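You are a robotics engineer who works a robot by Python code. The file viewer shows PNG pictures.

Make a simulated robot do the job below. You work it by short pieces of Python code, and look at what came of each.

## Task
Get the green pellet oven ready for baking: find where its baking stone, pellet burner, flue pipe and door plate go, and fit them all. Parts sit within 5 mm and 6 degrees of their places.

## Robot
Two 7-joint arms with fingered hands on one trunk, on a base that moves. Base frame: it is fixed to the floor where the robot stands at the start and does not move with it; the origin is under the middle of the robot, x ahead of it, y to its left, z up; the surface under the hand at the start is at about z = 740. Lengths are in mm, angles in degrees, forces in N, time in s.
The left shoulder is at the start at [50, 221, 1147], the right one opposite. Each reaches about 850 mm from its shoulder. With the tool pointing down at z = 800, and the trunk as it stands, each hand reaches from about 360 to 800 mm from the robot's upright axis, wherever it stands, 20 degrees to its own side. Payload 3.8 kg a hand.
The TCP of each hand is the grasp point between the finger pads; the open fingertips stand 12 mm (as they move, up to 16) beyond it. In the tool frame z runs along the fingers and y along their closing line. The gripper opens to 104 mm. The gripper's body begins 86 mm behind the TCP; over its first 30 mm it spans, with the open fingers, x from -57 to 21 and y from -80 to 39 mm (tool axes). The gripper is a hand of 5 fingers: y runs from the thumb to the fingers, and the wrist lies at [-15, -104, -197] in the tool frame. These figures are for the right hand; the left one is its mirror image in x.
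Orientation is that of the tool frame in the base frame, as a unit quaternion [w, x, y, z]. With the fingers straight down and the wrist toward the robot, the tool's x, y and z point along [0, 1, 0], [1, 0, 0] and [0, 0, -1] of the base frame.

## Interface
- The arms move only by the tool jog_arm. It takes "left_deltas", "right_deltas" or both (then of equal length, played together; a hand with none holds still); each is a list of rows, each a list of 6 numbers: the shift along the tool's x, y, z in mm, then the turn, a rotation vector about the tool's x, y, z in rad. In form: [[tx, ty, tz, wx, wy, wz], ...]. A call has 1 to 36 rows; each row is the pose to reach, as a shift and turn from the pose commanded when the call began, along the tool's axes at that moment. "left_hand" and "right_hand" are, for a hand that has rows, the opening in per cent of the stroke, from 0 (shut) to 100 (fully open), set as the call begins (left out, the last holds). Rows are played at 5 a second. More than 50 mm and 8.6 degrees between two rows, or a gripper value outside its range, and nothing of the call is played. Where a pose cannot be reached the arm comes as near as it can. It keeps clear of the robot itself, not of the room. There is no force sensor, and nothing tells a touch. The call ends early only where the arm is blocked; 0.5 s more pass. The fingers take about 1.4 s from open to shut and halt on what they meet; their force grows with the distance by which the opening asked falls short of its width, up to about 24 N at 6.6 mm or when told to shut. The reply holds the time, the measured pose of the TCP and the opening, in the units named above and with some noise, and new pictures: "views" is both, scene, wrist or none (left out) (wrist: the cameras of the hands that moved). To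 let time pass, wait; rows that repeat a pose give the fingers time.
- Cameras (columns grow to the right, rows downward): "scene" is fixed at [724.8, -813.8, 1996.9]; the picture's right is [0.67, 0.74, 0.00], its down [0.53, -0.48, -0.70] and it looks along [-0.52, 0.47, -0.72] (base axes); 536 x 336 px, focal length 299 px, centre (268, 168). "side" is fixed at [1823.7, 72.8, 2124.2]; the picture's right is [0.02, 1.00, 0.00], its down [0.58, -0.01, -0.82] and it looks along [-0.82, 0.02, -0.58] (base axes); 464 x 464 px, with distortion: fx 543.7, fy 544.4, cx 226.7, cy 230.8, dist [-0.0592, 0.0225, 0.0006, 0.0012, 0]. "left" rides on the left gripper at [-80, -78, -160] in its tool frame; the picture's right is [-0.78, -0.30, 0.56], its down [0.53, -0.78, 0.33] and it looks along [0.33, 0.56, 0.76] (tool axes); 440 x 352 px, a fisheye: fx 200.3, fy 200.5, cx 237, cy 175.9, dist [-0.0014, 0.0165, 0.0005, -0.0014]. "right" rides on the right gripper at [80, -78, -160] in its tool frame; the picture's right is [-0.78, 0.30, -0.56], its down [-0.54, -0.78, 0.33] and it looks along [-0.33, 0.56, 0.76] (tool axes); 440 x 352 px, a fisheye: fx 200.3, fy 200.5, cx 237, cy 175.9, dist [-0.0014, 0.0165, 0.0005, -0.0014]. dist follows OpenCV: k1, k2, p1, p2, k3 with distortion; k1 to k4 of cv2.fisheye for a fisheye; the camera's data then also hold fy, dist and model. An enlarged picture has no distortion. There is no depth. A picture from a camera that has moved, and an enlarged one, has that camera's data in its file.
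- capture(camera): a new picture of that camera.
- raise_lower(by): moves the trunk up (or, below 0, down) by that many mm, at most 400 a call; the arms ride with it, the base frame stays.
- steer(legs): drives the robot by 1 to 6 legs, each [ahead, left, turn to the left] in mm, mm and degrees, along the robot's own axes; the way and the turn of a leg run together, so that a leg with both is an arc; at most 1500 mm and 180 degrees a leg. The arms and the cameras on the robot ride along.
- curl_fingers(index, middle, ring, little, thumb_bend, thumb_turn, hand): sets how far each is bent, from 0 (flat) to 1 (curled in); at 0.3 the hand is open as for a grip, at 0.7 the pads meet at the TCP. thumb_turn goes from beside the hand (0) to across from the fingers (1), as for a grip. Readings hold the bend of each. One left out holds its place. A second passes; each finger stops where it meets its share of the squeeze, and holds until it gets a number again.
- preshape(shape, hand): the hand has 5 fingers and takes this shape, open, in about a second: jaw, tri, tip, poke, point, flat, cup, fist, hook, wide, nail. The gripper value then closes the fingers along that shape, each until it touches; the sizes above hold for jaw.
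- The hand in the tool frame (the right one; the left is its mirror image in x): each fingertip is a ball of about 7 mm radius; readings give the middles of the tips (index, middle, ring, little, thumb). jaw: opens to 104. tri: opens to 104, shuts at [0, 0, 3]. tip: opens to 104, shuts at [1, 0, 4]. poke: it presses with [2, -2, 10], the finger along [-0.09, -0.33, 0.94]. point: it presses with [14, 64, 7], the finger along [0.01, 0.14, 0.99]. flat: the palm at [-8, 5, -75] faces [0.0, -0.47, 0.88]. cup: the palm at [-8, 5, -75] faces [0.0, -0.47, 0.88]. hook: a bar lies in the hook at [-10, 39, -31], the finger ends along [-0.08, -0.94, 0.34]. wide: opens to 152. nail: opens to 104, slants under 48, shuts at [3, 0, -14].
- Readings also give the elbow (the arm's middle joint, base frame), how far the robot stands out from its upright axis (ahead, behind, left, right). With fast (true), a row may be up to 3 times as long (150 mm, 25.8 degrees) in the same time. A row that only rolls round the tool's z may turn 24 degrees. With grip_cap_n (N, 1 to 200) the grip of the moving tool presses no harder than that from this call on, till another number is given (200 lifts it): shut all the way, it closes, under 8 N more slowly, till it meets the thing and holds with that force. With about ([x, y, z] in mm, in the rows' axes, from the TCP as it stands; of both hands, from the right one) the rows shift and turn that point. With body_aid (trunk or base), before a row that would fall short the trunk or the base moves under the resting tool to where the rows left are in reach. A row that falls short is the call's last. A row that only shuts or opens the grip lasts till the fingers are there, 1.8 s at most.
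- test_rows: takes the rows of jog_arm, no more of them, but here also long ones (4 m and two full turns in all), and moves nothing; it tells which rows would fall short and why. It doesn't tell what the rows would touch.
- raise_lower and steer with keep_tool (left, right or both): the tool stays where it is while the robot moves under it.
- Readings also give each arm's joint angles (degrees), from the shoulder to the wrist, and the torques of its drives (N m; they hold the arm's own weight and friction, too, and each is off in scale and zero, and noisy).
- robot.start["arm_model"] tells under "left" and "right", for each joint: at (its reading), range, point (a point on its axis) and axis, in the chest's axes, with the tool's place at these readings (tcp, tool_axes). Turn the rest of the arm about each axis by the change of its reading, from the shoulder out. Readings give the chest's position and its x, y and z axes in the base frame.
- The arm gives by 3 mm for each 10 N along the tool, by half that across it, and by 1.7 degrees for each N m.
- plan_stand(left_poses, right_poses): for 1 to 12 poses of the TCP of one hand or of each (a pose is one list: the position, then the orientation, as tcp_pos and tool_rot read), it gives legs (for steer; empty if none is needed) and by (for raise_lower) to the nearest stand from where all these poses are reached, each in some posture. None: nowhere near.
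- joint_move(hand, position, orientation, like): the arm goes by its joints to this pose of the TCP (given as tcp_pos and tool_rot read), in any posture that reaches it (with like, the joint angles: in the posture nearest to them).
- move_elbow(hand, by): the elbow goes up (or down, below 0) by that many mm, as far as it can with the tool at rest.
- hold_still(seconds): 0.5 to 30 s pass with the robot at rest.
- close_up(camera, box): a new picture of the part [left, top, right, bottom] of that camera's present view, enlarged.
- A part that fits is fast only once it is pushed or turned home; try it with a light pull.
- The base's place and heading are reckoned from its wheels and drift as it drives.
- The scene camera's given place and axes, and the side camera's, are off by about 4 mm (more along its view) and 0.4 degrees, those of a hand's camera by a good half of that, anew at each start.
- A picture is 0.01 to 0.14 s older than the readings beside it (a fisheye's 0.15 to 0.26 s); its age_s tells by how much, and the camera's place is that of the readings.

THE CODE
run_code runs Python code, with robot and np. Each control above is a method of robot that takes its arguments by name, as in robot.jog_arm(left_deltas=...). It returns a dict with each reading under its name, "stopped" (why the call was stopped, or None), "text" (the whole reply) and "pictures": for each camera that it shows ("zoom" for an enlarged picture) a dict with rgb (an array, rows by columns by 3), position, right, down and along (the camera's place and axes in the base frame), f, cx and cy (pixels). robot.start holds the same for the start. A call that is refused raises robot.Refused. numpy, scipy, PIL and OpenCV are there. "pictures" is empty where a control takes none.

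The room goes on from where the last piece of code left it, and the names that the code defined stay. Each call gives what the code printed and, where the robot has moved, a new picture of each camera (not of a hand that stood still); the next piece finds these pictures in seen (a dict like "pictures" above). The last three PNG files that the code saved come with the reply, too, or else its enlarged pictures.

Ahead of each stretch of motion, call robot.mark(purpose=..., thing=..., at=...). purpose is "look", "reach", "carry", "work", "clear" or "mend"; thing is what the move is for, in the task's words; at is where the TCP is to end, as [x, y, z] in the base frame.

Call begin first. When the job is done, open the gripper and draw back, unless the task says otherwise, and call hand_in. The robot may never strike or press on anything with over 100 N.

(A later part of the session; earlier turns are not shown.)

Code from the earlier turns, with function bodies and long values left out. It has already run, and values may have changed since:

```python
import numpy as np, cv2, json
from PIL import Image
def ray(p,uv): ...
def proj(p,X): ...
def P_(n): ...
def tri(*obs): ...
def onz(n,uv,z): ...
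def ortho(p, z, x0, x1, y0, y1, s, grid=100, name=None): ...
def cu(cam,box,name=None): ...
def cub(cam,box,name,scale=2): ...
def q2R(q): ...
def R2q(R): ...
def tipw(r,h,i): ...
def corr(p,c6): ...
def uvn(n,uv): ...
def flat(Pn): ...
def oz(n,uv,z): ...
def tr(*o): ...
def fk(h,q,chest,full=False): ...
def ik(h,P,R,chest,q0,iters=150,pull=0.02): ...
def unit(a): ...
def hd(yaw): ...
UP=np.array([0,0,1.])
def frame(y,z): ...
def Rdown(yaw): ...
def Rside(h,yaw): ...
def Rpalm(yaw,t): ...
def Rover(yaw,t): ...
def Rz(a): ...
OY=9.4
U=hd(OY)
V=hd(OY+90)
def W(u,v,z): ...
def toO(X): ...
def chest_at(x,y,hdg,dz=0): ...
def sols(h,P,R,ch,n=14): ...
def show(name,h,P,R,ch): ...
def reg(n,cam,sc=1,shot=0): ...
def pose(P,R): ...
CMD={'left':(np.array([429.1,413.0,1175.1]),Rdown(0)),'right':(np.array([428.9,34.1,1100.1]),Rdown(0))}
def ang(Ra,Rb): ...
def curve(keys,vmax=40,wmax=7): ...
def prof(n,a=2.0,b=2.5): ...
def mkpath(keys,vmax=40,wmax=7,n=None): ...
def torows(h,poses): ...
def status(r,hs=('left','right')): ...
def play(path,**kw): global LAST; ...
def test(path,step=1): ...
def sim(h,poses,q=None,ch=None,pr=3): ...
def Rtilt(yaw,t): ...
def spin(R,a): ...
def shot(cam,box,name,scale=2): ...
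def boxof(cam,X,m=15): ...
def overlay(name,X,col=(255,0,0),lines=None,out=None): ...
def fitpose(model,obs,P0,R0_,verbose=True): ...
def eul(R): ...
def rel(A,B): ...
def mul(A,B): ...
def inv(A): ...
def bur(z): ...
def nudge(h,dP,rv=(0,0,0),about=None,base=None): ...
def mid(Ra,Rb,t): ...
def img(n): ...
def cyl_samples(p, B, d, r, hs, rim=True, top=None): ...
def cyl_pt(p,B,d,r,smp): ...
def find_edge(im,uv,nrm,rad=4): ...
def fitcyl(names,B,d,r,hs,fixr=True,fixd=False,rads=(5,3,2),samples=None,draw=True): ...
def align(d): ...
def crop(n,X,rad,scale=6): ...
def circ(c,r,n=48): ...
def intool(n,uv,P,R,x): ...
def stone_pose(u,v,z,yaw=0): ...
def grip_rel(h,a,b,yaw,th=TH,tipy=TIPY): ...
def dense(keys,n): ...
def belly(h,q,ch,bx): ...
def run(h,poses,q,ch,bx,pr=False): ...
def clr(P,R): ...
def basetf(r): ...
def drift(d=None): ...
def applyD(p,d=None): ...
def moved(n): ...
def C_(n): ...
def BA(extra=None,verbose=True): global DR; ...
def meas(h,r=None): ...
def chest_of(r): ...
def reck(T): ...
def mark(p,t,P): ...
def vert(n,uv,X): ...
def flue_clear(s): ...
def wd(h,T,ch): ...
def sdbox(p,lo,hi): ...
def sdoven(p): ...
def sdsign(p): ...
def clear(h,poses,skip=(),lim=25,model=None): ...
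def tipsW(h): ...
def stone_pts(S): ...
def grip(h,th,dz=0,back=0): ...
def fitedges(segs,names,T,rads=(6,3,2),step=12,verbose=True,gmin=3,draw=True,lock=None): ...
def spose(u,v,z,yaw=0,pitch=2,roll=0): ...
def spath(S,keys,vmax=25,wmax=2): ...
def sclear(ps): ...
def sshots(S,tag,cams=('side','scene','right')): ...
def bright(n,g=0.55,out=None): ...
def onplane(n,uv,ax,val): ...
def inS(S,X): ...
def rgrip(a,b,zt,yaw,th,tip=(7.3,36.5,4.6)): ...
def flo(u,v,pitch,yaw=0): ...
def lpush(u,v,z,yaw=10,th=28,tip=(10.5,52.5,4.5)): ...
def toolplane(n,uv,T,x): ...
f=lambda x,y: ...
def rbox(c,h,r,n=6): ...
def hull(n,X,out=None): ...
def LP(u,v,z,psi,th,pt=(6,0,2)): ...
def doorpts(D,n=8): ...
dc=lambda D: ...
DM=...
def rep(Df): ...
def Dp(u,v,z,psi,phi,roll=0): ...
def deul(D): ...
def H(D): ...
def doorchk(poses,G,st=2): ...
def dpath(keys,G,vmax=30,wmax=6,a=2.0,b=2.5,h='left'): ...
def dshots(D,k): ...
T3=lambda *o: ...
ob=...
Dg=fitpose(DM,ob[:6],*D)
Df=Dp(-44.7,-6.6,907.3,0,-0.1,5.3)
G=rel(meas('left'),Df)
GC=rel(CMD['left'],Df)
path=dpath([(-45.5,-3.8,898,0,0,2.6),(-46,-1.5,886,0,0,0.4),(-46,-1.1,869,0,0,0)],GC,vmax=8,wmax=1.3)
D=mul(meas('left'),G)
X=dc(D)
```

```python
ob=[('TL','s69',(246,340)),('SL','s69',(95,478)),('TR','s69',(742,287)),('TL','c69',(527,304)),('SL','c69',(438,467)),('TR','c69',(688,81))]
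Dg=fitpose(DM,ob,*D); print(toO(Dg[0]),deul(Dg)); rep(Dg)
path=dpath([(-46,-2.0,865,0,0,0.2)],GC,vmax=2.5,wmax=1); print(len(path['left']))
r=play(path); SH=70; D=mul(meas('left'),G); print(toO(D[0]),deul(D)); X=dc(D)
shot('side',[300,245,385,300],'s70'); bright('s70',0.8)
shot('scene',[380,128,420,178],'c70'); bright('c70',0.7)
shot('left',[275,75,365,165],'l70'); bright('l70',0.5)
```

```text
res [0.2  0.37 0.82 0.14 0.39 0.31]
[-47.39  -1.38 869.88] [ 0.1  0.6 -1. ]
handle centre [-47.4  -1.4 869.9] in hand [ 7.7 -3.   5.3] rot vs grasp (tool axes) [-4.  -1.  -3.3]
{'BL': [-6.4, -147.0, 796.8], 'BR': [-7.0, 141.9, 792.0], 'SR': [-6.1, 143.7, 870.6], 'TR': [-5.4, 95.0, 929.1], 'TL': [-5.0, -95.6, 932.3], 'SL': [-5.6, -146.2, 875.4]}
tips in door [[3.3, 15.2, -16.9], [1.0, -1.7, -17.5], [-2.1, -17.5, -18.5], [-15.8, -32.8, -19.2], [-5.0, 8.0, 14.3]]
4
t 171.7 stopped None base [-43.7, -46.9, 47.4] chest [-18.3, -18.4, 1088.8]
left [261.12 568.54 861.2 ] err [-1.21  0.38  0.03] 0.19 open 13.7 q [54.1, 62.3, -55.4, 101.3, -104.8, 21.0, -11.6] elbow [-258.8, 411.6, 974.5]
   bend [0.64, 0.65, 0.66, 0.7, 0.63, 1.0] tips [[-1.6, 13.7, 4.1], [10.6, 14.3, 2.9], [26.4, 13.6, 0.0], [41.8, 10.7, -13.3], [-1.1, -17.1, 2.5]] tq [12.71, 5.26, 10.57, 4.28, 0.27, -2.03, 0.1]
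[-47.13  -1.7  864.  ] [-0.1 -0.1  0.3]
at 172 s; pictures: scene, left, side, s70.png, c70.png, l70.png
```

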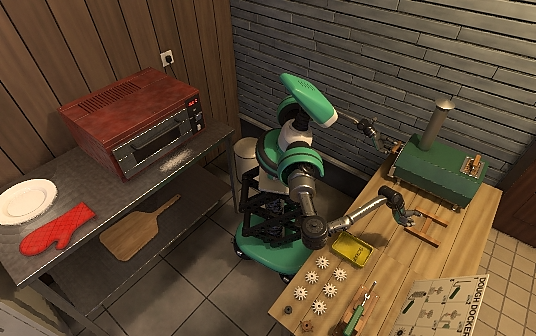

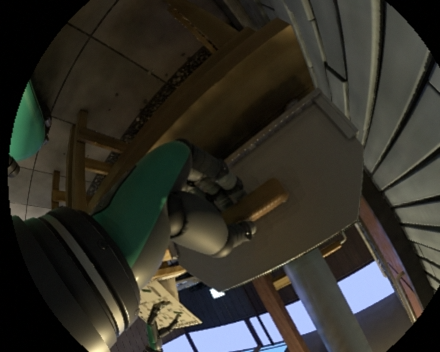

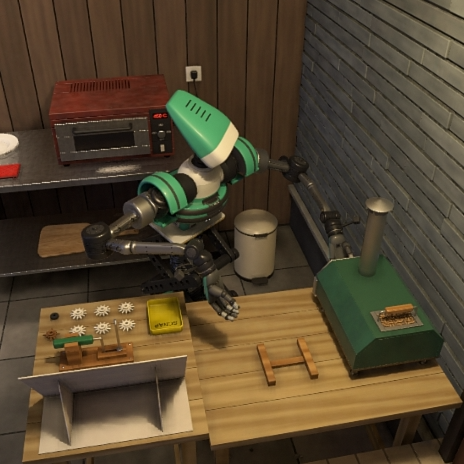

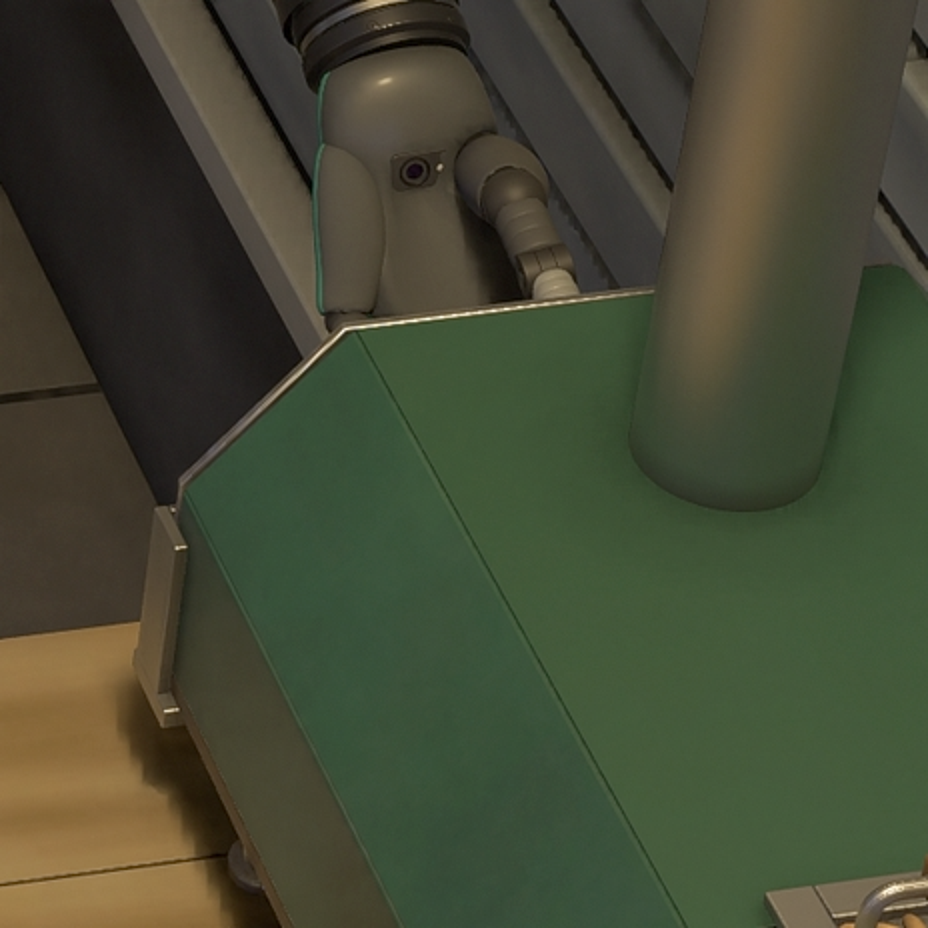

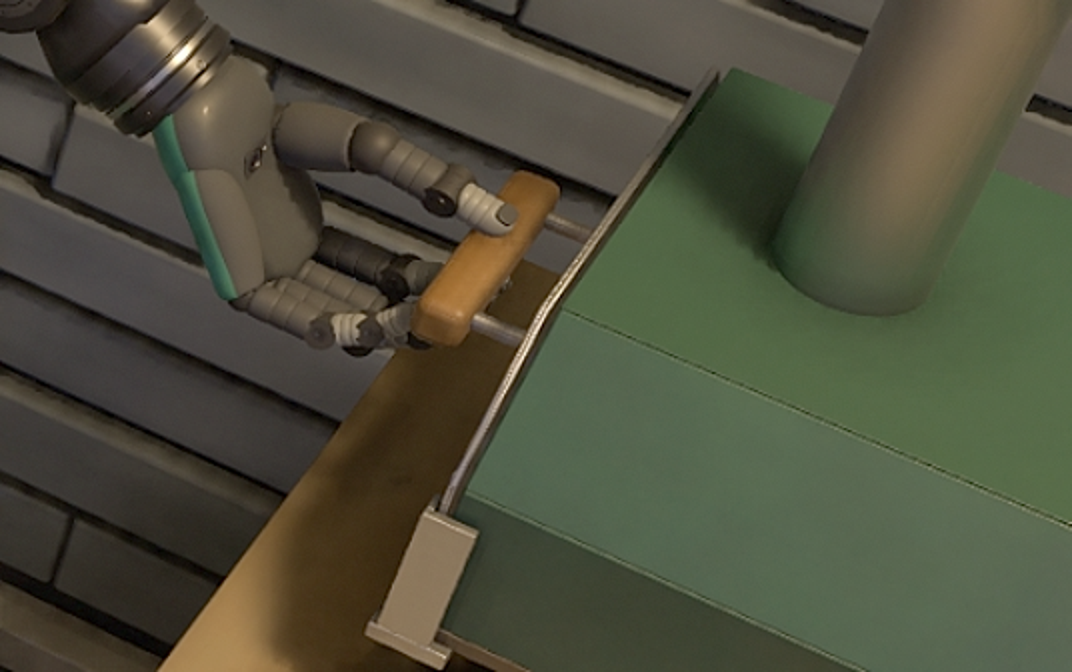

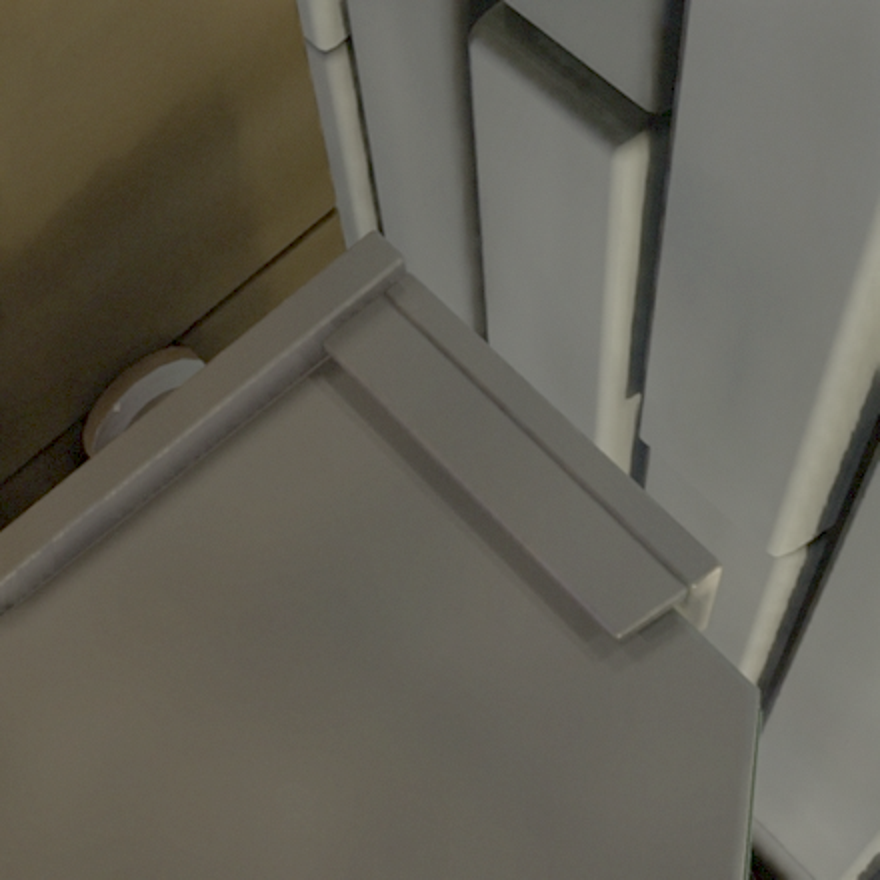

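```python
ob=[('TL','s70',(345,325)),('SL','s70',(178,480)),('TR','s70',(889,262)),('TL','c70',(549,305)),('SL','c70',(451,476)),('TR','c70',(714,66))]
Dg=fitpose(DM,ob,*D); print(toO(Dg[0]),deul(Dg)); rep(Dg)
print('roof R',T3(('s70',(354,333)),('c70',(561,308))),'roof L',T3(('s70',(893,266)),('c70',(733,68))))
print('left cam: door bottom',onplane('l70',(330,362),2,791),onplane('l70',(10,607),2,791),'lip bottom',onplane('l70',(324,345),2,791),onplane('l70',(386,290),2,791),'sill front',onplane('l70',(404,262),2,791))
print('door side',onplane('l70',(676,608),0,-5.5),onplane('l70',(756,688),0,-5.5),'plate inner',onplane('l70',(686,590),2,854.5),'lip tip back',onplane('l70',(620,641),2,854.5))
```

```text
res [0.55 1.98 0.85 0.87 2.01 0.37]
[-49.23  -3.88 868.11] [ 0.8  1.8 -0.9]
handle centre [-49.2  -3.9 868.1] in hand [ 7.4 -6.7  3.9] rot vs grasp (tool axes) [-5.2 -1.7 -3.3]
{'BL': [-8.1, -149.0, 794.1], 'BR': [-12.2, 139.9, 789.5], 'SR': [-9.7, 141.7, 868.1], 'TR': [-7.1, 93.0, 926.5], 'TL': [-4.5, -97.6, 929.5], 'SL': [-5.6, -148.2, 872.7]}
tips in door [[4.7, 10.3, -19.2], [3.4, -1.8, -20.9], [0.2, -17.5, -21.9], [-13.7, -32.6, -23.0], [-3.5, 7.9, 10.4]]
roof R (array([ -0. , -96.2, 929.7]), array([0.6, 0.6])) roof L (array([  0.6,  89.6, 931.3]), array([0.5, 0.5]))
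left cam: door bottom [ -2.55 137.85 791.  ] [ -5.36  76.73 791.  ] lip bottom [ -7.86 137.61 791.  ] [ -9.06 148.45 791.  ] sill front [-12.14 151.78 791.  ]
door side [ -5.5  145.74 856.1 ] [ -5.5  145.49 870.88] plate inner [ -4.39 148.42 854.5 ] lip tip back [ -1.83 139.14 854.5 ]
at 172 s; pictures: none, as the robot has not moved
```

```python
print('seam',[onplane('l70',p,0,-10.7).round(1) for p in ((386,291),(686,588))],'door edge',[onplane('l70',p,0,-5.5).round(1) for p in ((677,608),(756,688))])
Dq=Dp(-47,-1.0,866.2,0,0,0); X=dc(Dq)
shot('side',[303,262,333,292],'s70b'); bright('s70b',0.7); overlay('s70b',X,lines=[(0,5),(5,4),(4,3)])
shot('side',[322,244,352,274],'s70c'); bright('s70c',0.7); overlay('s70c',X)
shot('scene',[380,156,402,178],'c70b'); bright('c70b',0.7); overlay('c70b',X)
```

```text
seam [array([-10.7, 147.9, 792.1]), array([-10.7, 146.7, 856.1])] door edge [array([ -5.5, 145.8, 856.2]), array([ -5.5, 145.5, 870.9])]
at 172 s; pictures: s70b.png, s70c.png, c70b.png
```

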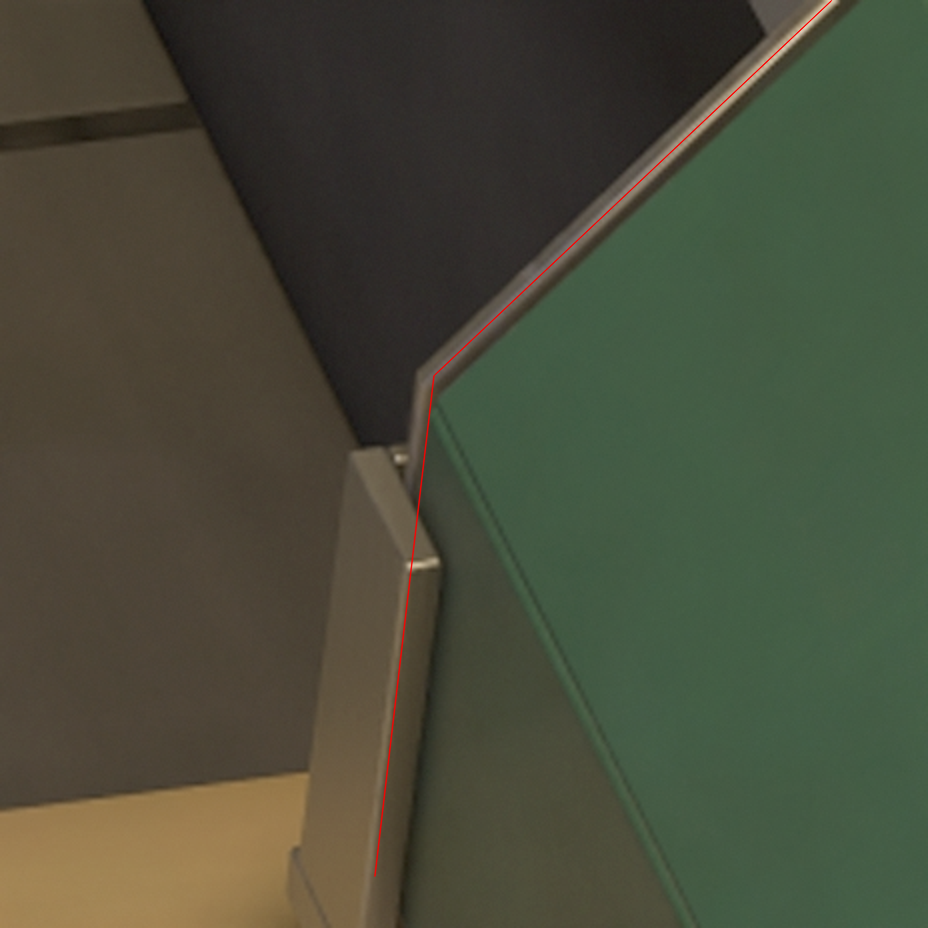

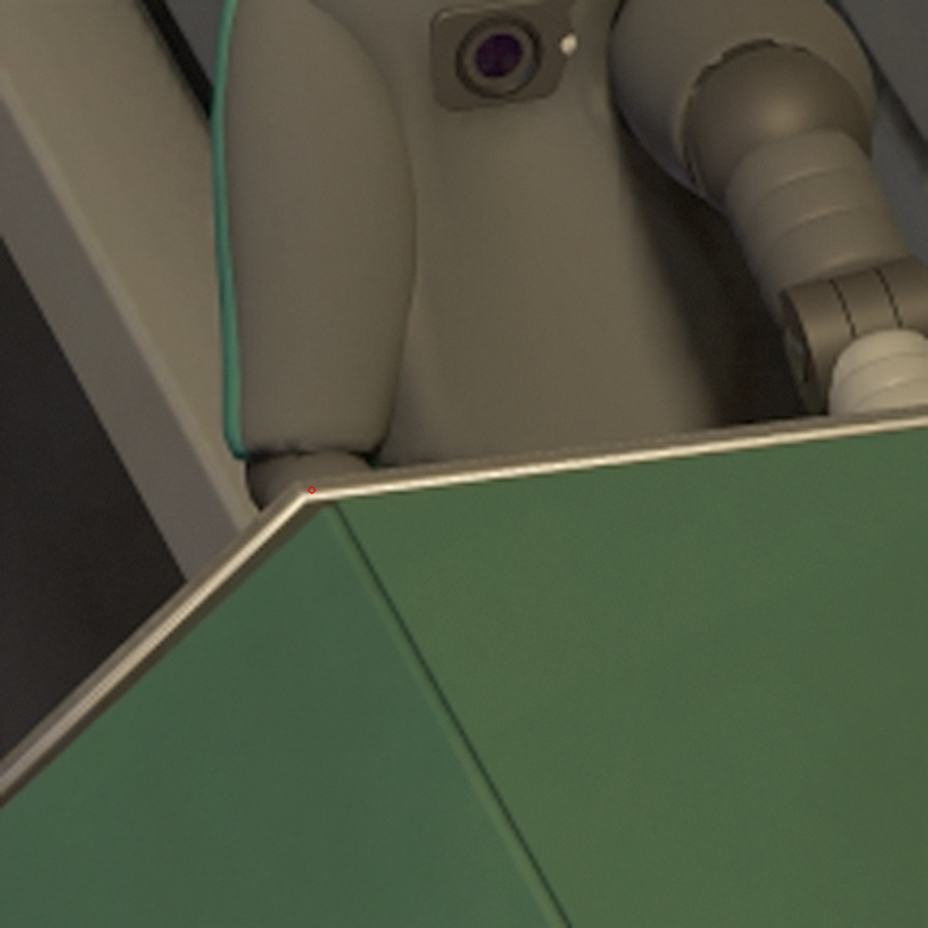

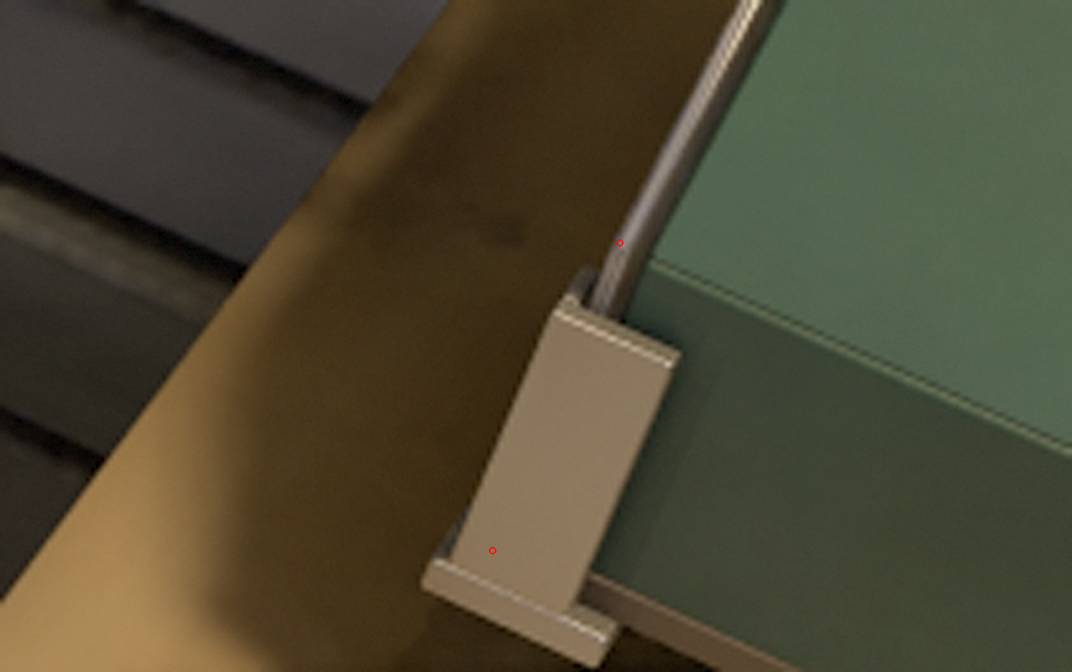

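```python
P,R=CMD['left']
K=[(P-45*U+2*UP,R),(P-150*U-25*V+25*UP,mid(R,Rpalm(OY,8),0.7))]
pp=mkpath({'left':K},vmax=35,wmax=4)['left']
path={'left':[(P,R)]*3+pp}; test(path); sim('left',pp,pr=3)
mark('clear','door plate',K[-1][0])
r=play(path,left_hand=60); SH=71
Dq=Dp(-47,-1.0,866.2,0,0,0); X=dc(Dq)
shot('side',[300,245,385,300],'s71'); bright('s71',0.8); overlay('s71',X)
shot('scene',[380,128,420,178],'c71'); bright('c71',0.7); overlay('c71',X)
shot('left',boxof('left',X,14),'l71'); bright('l71',0.55); overlay('l71',X)
```

```text
every row is in reach
left fingertips at the last pose, as now bent (base frame): [[115.0, 522.0, 873.0], [116.0, 510.0, 873.0], [116.0, 494.0, 874.0], [105.0, 477.0, 876.0], [115.0, 521.0, 904.0]]
0 [253. 567. 861.] [  53.   64.  -55.  103. -104.   20.  -12.] [-263.  412.  977.] 
3 [172. 546. 870.] [ 47.  83. -55. 116. -92.  15. -16.] [-330.  390. 1040.] 
6 [122. 521. 885.] [ 48.  96. -53. 126. -87.  21. -13.] [-361.  366. 1097.] 
7 [118. 519. 886.] [ 48.  97. -53. 127. -86.  22. -13.] [-363.  364. 1102.] 
t 175.6 stopped None base [-43.7, -46.9, 47.4] chest [-18.5, -18.8, 1088.8]
left [118.08 519.17 886.7 ] err [-0.35  0.18  0.53] 0.05 open 61.9 q [47.2, 97.3, -52.1, 126.7, -85.8, 22.3, -13.3] elbow [-369.9, 362.5, 1101.9]
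   bend [0.46, 0.46, 0.46, 0.46, 0.46, 0.99] tips [[-6.7, 38.2, 3.5], [10.4, 38.0, 3.4], [27.0, 38.9, 0.8], [41.9, 40.4, -12.2], [0.4, -38.5, 2.7]] tq [6.43, 8.86, 7.2, 0.8, 0.25, -0.98, -0.02]
at 176 s; pictures: scene, left, side, s71.png, c71.png, l71.png
```

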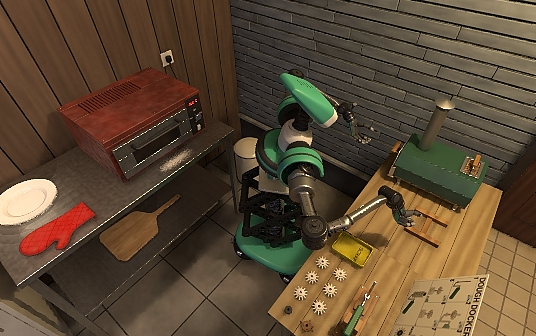

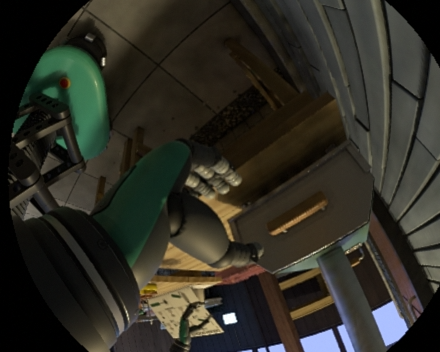

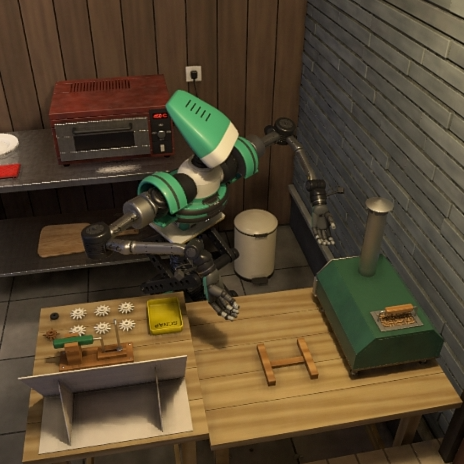

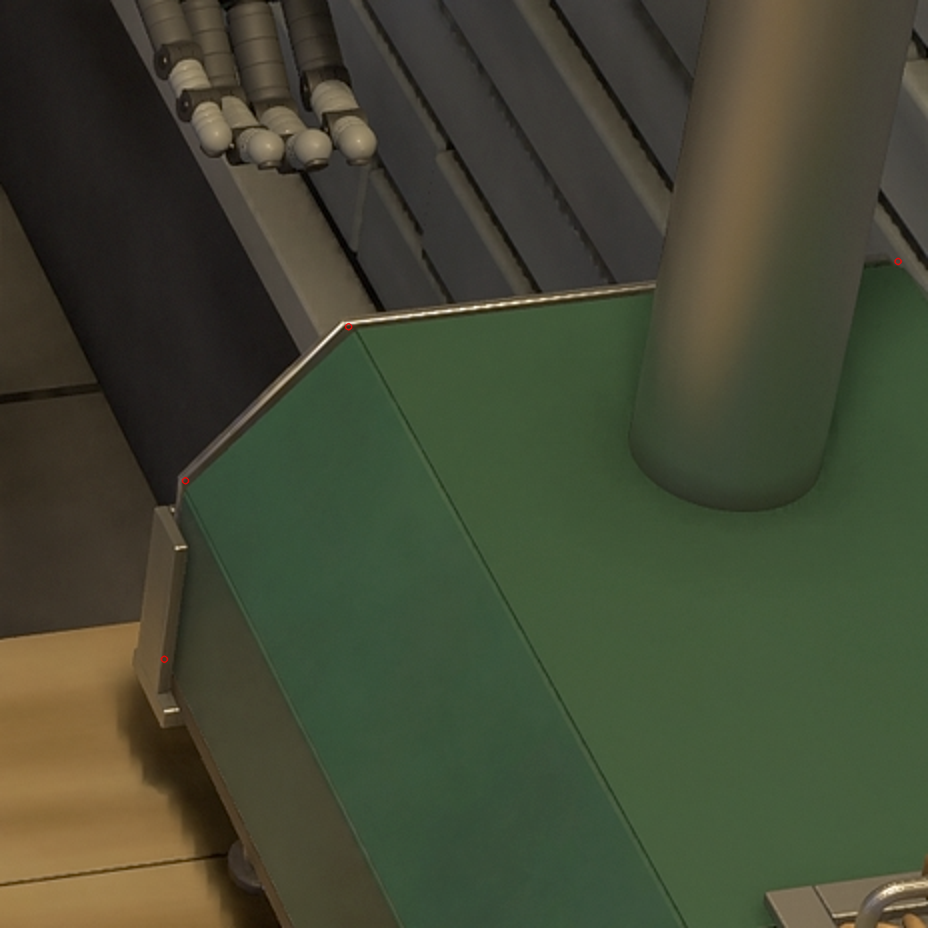

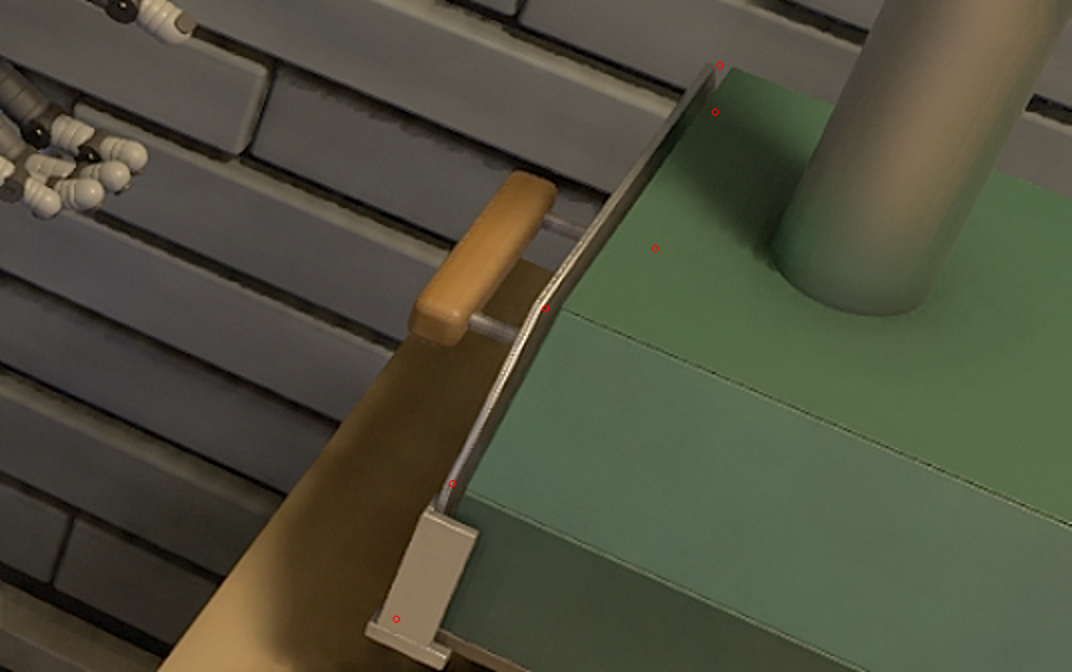

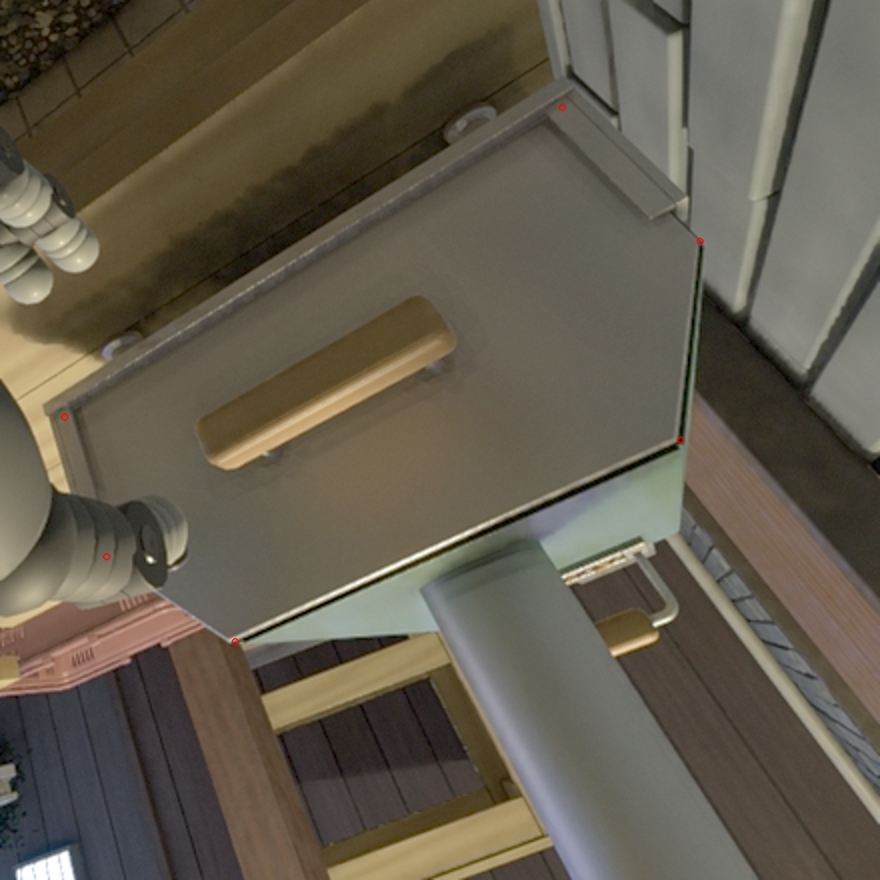

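```python
shot('scene',[385,160,400,175],'c71b'); bright('c71b',0.7)
shot('scene',[396,142,411,157],'c71c'); bright('c71c',0.7)
shot('left',boxof('left',[W(-10,152,785),W(-10,152,880),W(-10,110,785),W(0,110,880)],5),'l71b'); bright('l71b',0.5)
```

```text
at 176 s; pictures: c71b.png, c71c.png, l71b.png
```

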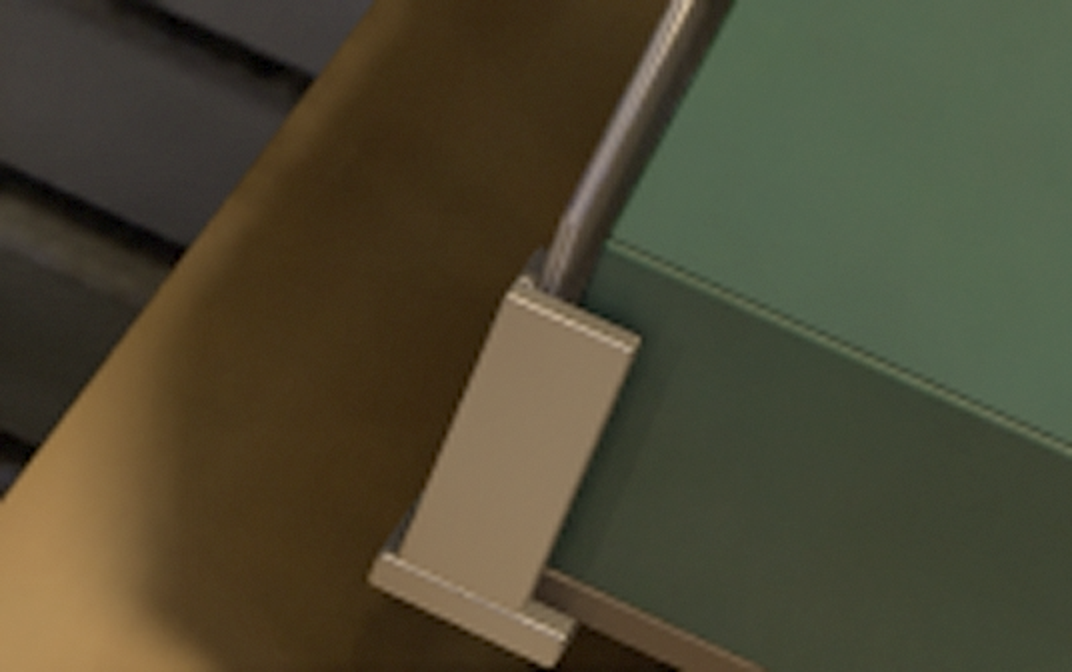

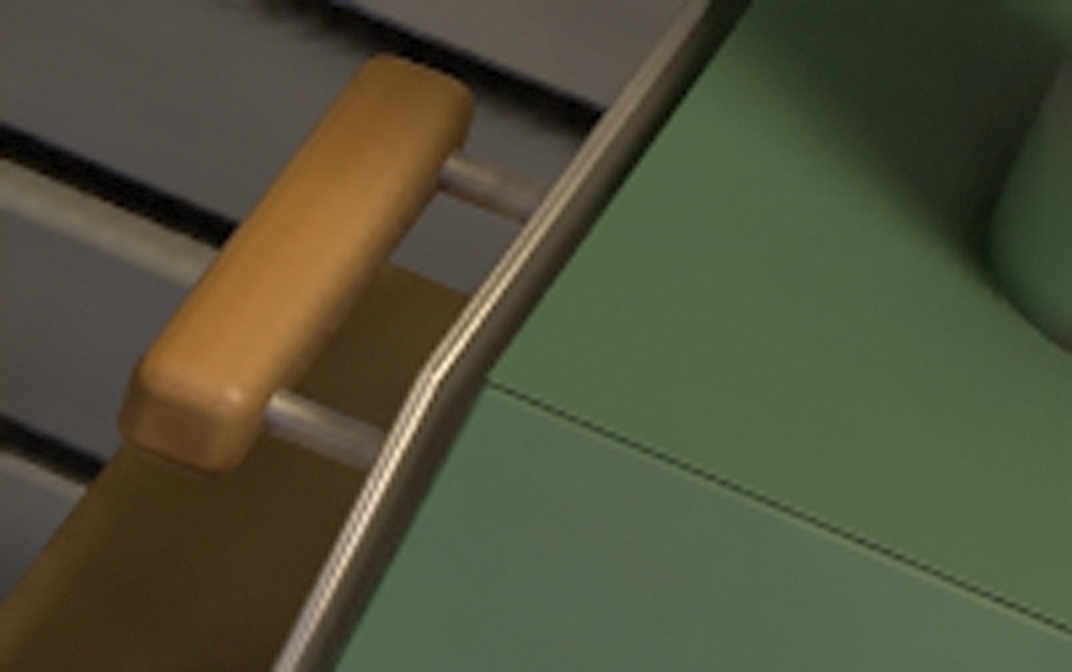

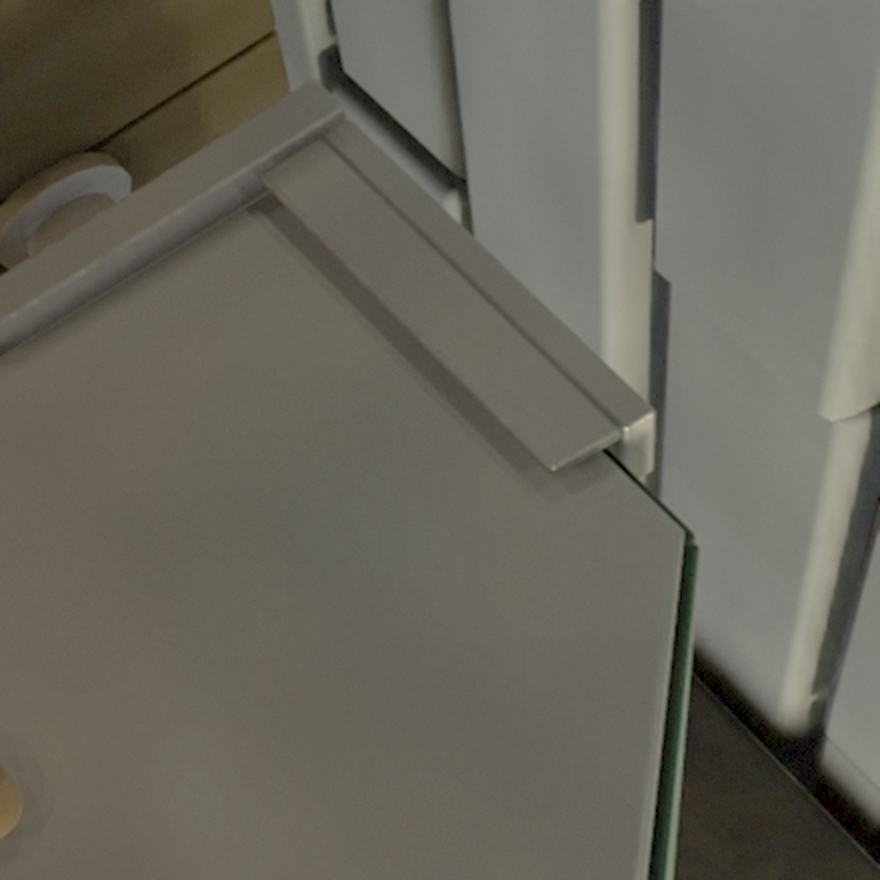

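```python
print('top front/back',onplane('c71c',(419,371),2,927.5).round(1),onplane('c71c',(440,385),2,927.5).round(1),'roof corner',onplane('c71c',(483,378),2,930).round(1))
print('shoulder front/back',onplane('c71b',(560,220),2,870).round(1),onplane('c71b',(581,231),2,870).round(1),'oven shoulder',onplane('c71b',(606,241),2,869.5).round(1))
print('left: door bottom',onplane('l71b',(250,207),2,791).round(1),onplane('l71b',(5,353),2,791).round(1),'lip foot',onplane('l71b',(262,180),2,791).round(1),'sill front',onplane('l71b',(5,320),2,791).round(1))
print('door side',onplane('l71b',(604,450),0,-8.3).round(1),'seam',onplane('l71b',(622,429),0,-10.7).round(1))
shot('side',[300,185,450,385],'s72'); bright('s72',0.8)
shot('scene',[380,90,490,220],'c72'); bright('c72',0.8)
p0=robot.start['pictures']; p1={c:robot.capture(camera=c)['pictures'][c] for c in ('scene','side')}
a=[np.asarray(p0['side']['rgb']),np.asarray(p1['side']['rgb'])]; b=[np.asarray(p0['scene']['rgb']),np.asarray(p1['scene']['rgb'])]
top=np.concatenate(b,1); bot=np.concatenate(a,1); bot=np.pad(bot,((0,0),(0,top.shape[1]-bot.shape[1]),(0,0)))
Image.fromarray(np.concatenate([top,bot],0).astype(np.uint8)).resize((1608,1200),Image.BICUBIC).save('cmp.png')
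```

```text
top front/back [ -9.8 -96.6 927.5] [ -5.8 -97.8 927.5] roof corner [ -0.5 -94.9 930. ]
shoulder front/back [  -7.6 -147.4  870. ] [  -3.9 -147.7  870. ] oven shoulder [   0.2 -146.9  869.5]
left: door bottom [ -4.  133.3 791. ] [ -6.   90.4 791. ] lip foot [ -9.7 136.1 791. ] sill front [-15.8  92.7 791. ]
door side [ -8.3 143.3 855.3] seam [-10.7 146.3 854.7]
at 176 s; pictures: s72.png, c72.png, cmp.png
```

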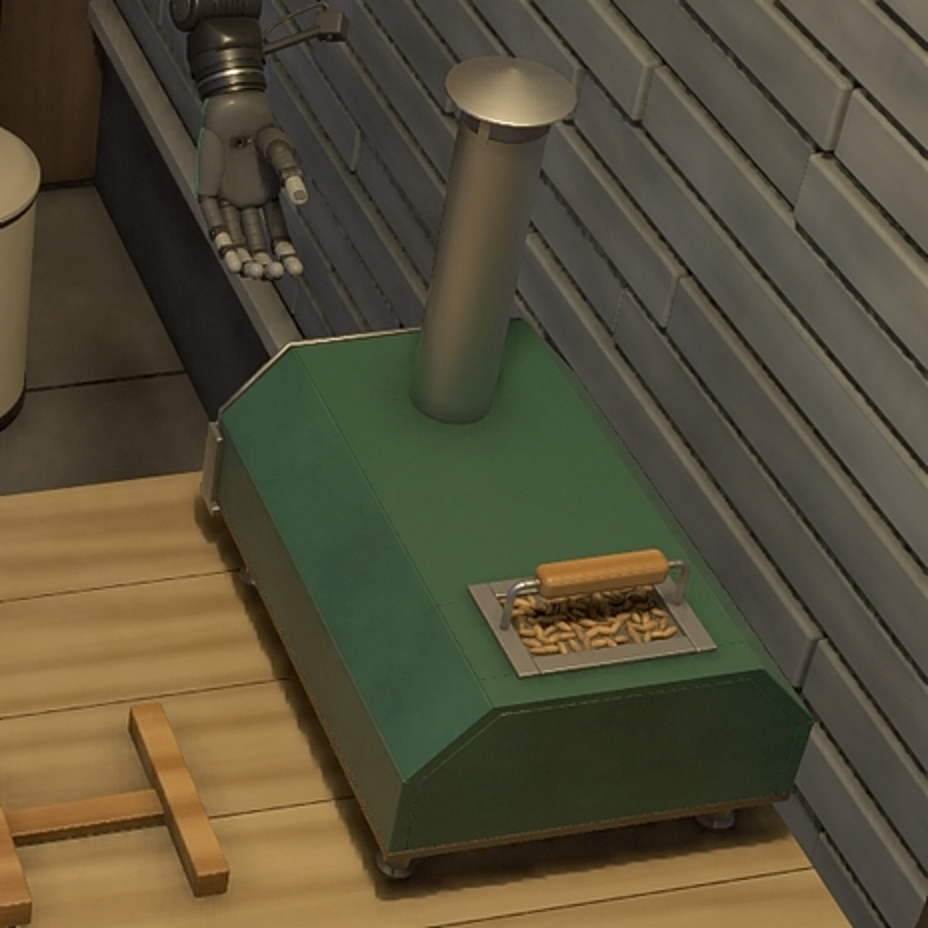

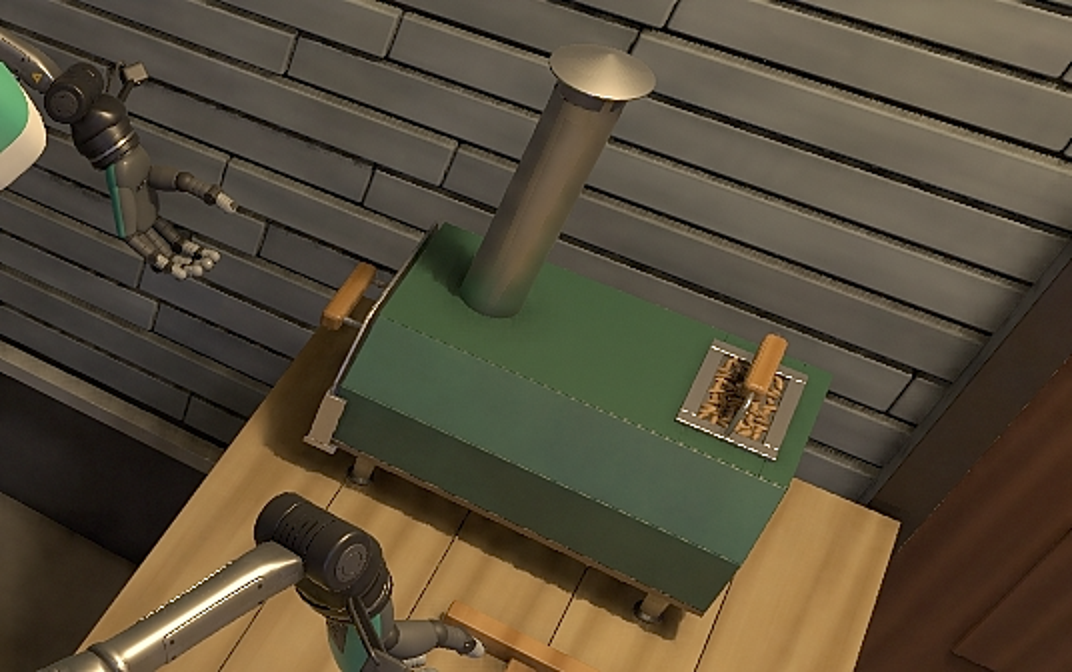

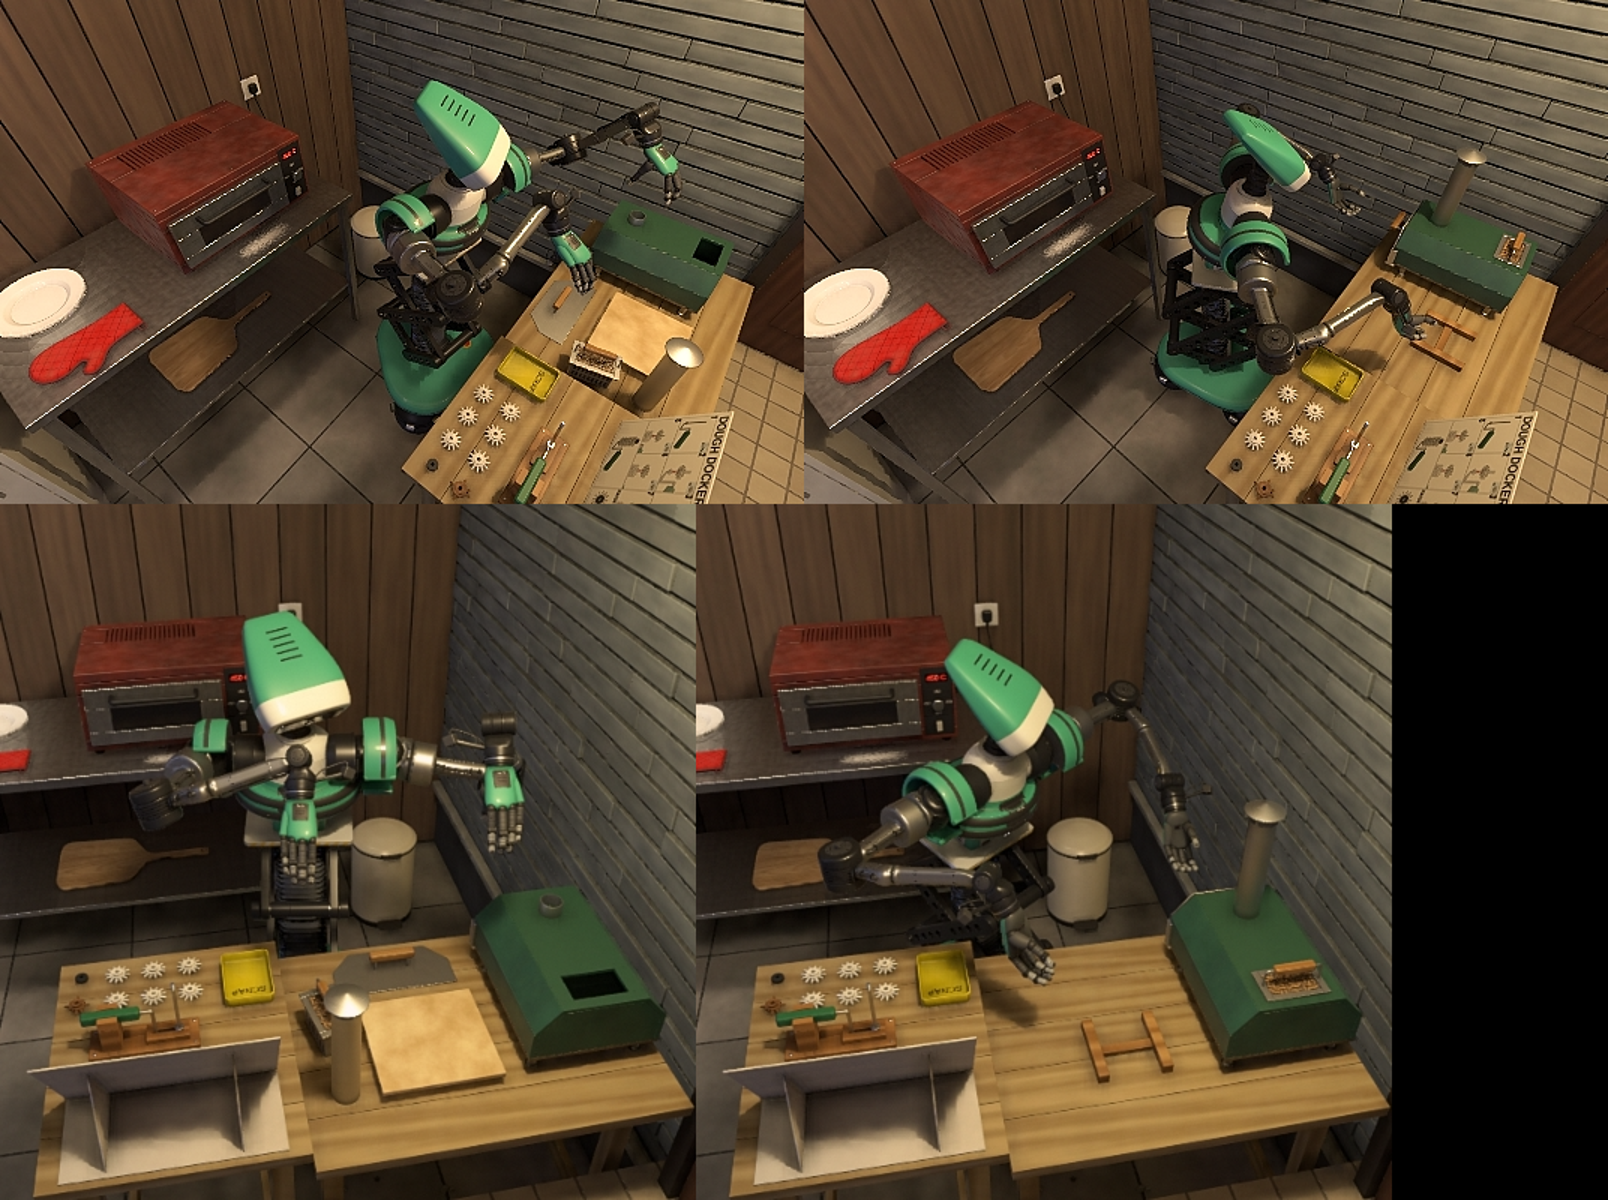

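Request:
hand_in()

```text
Handed in.
```

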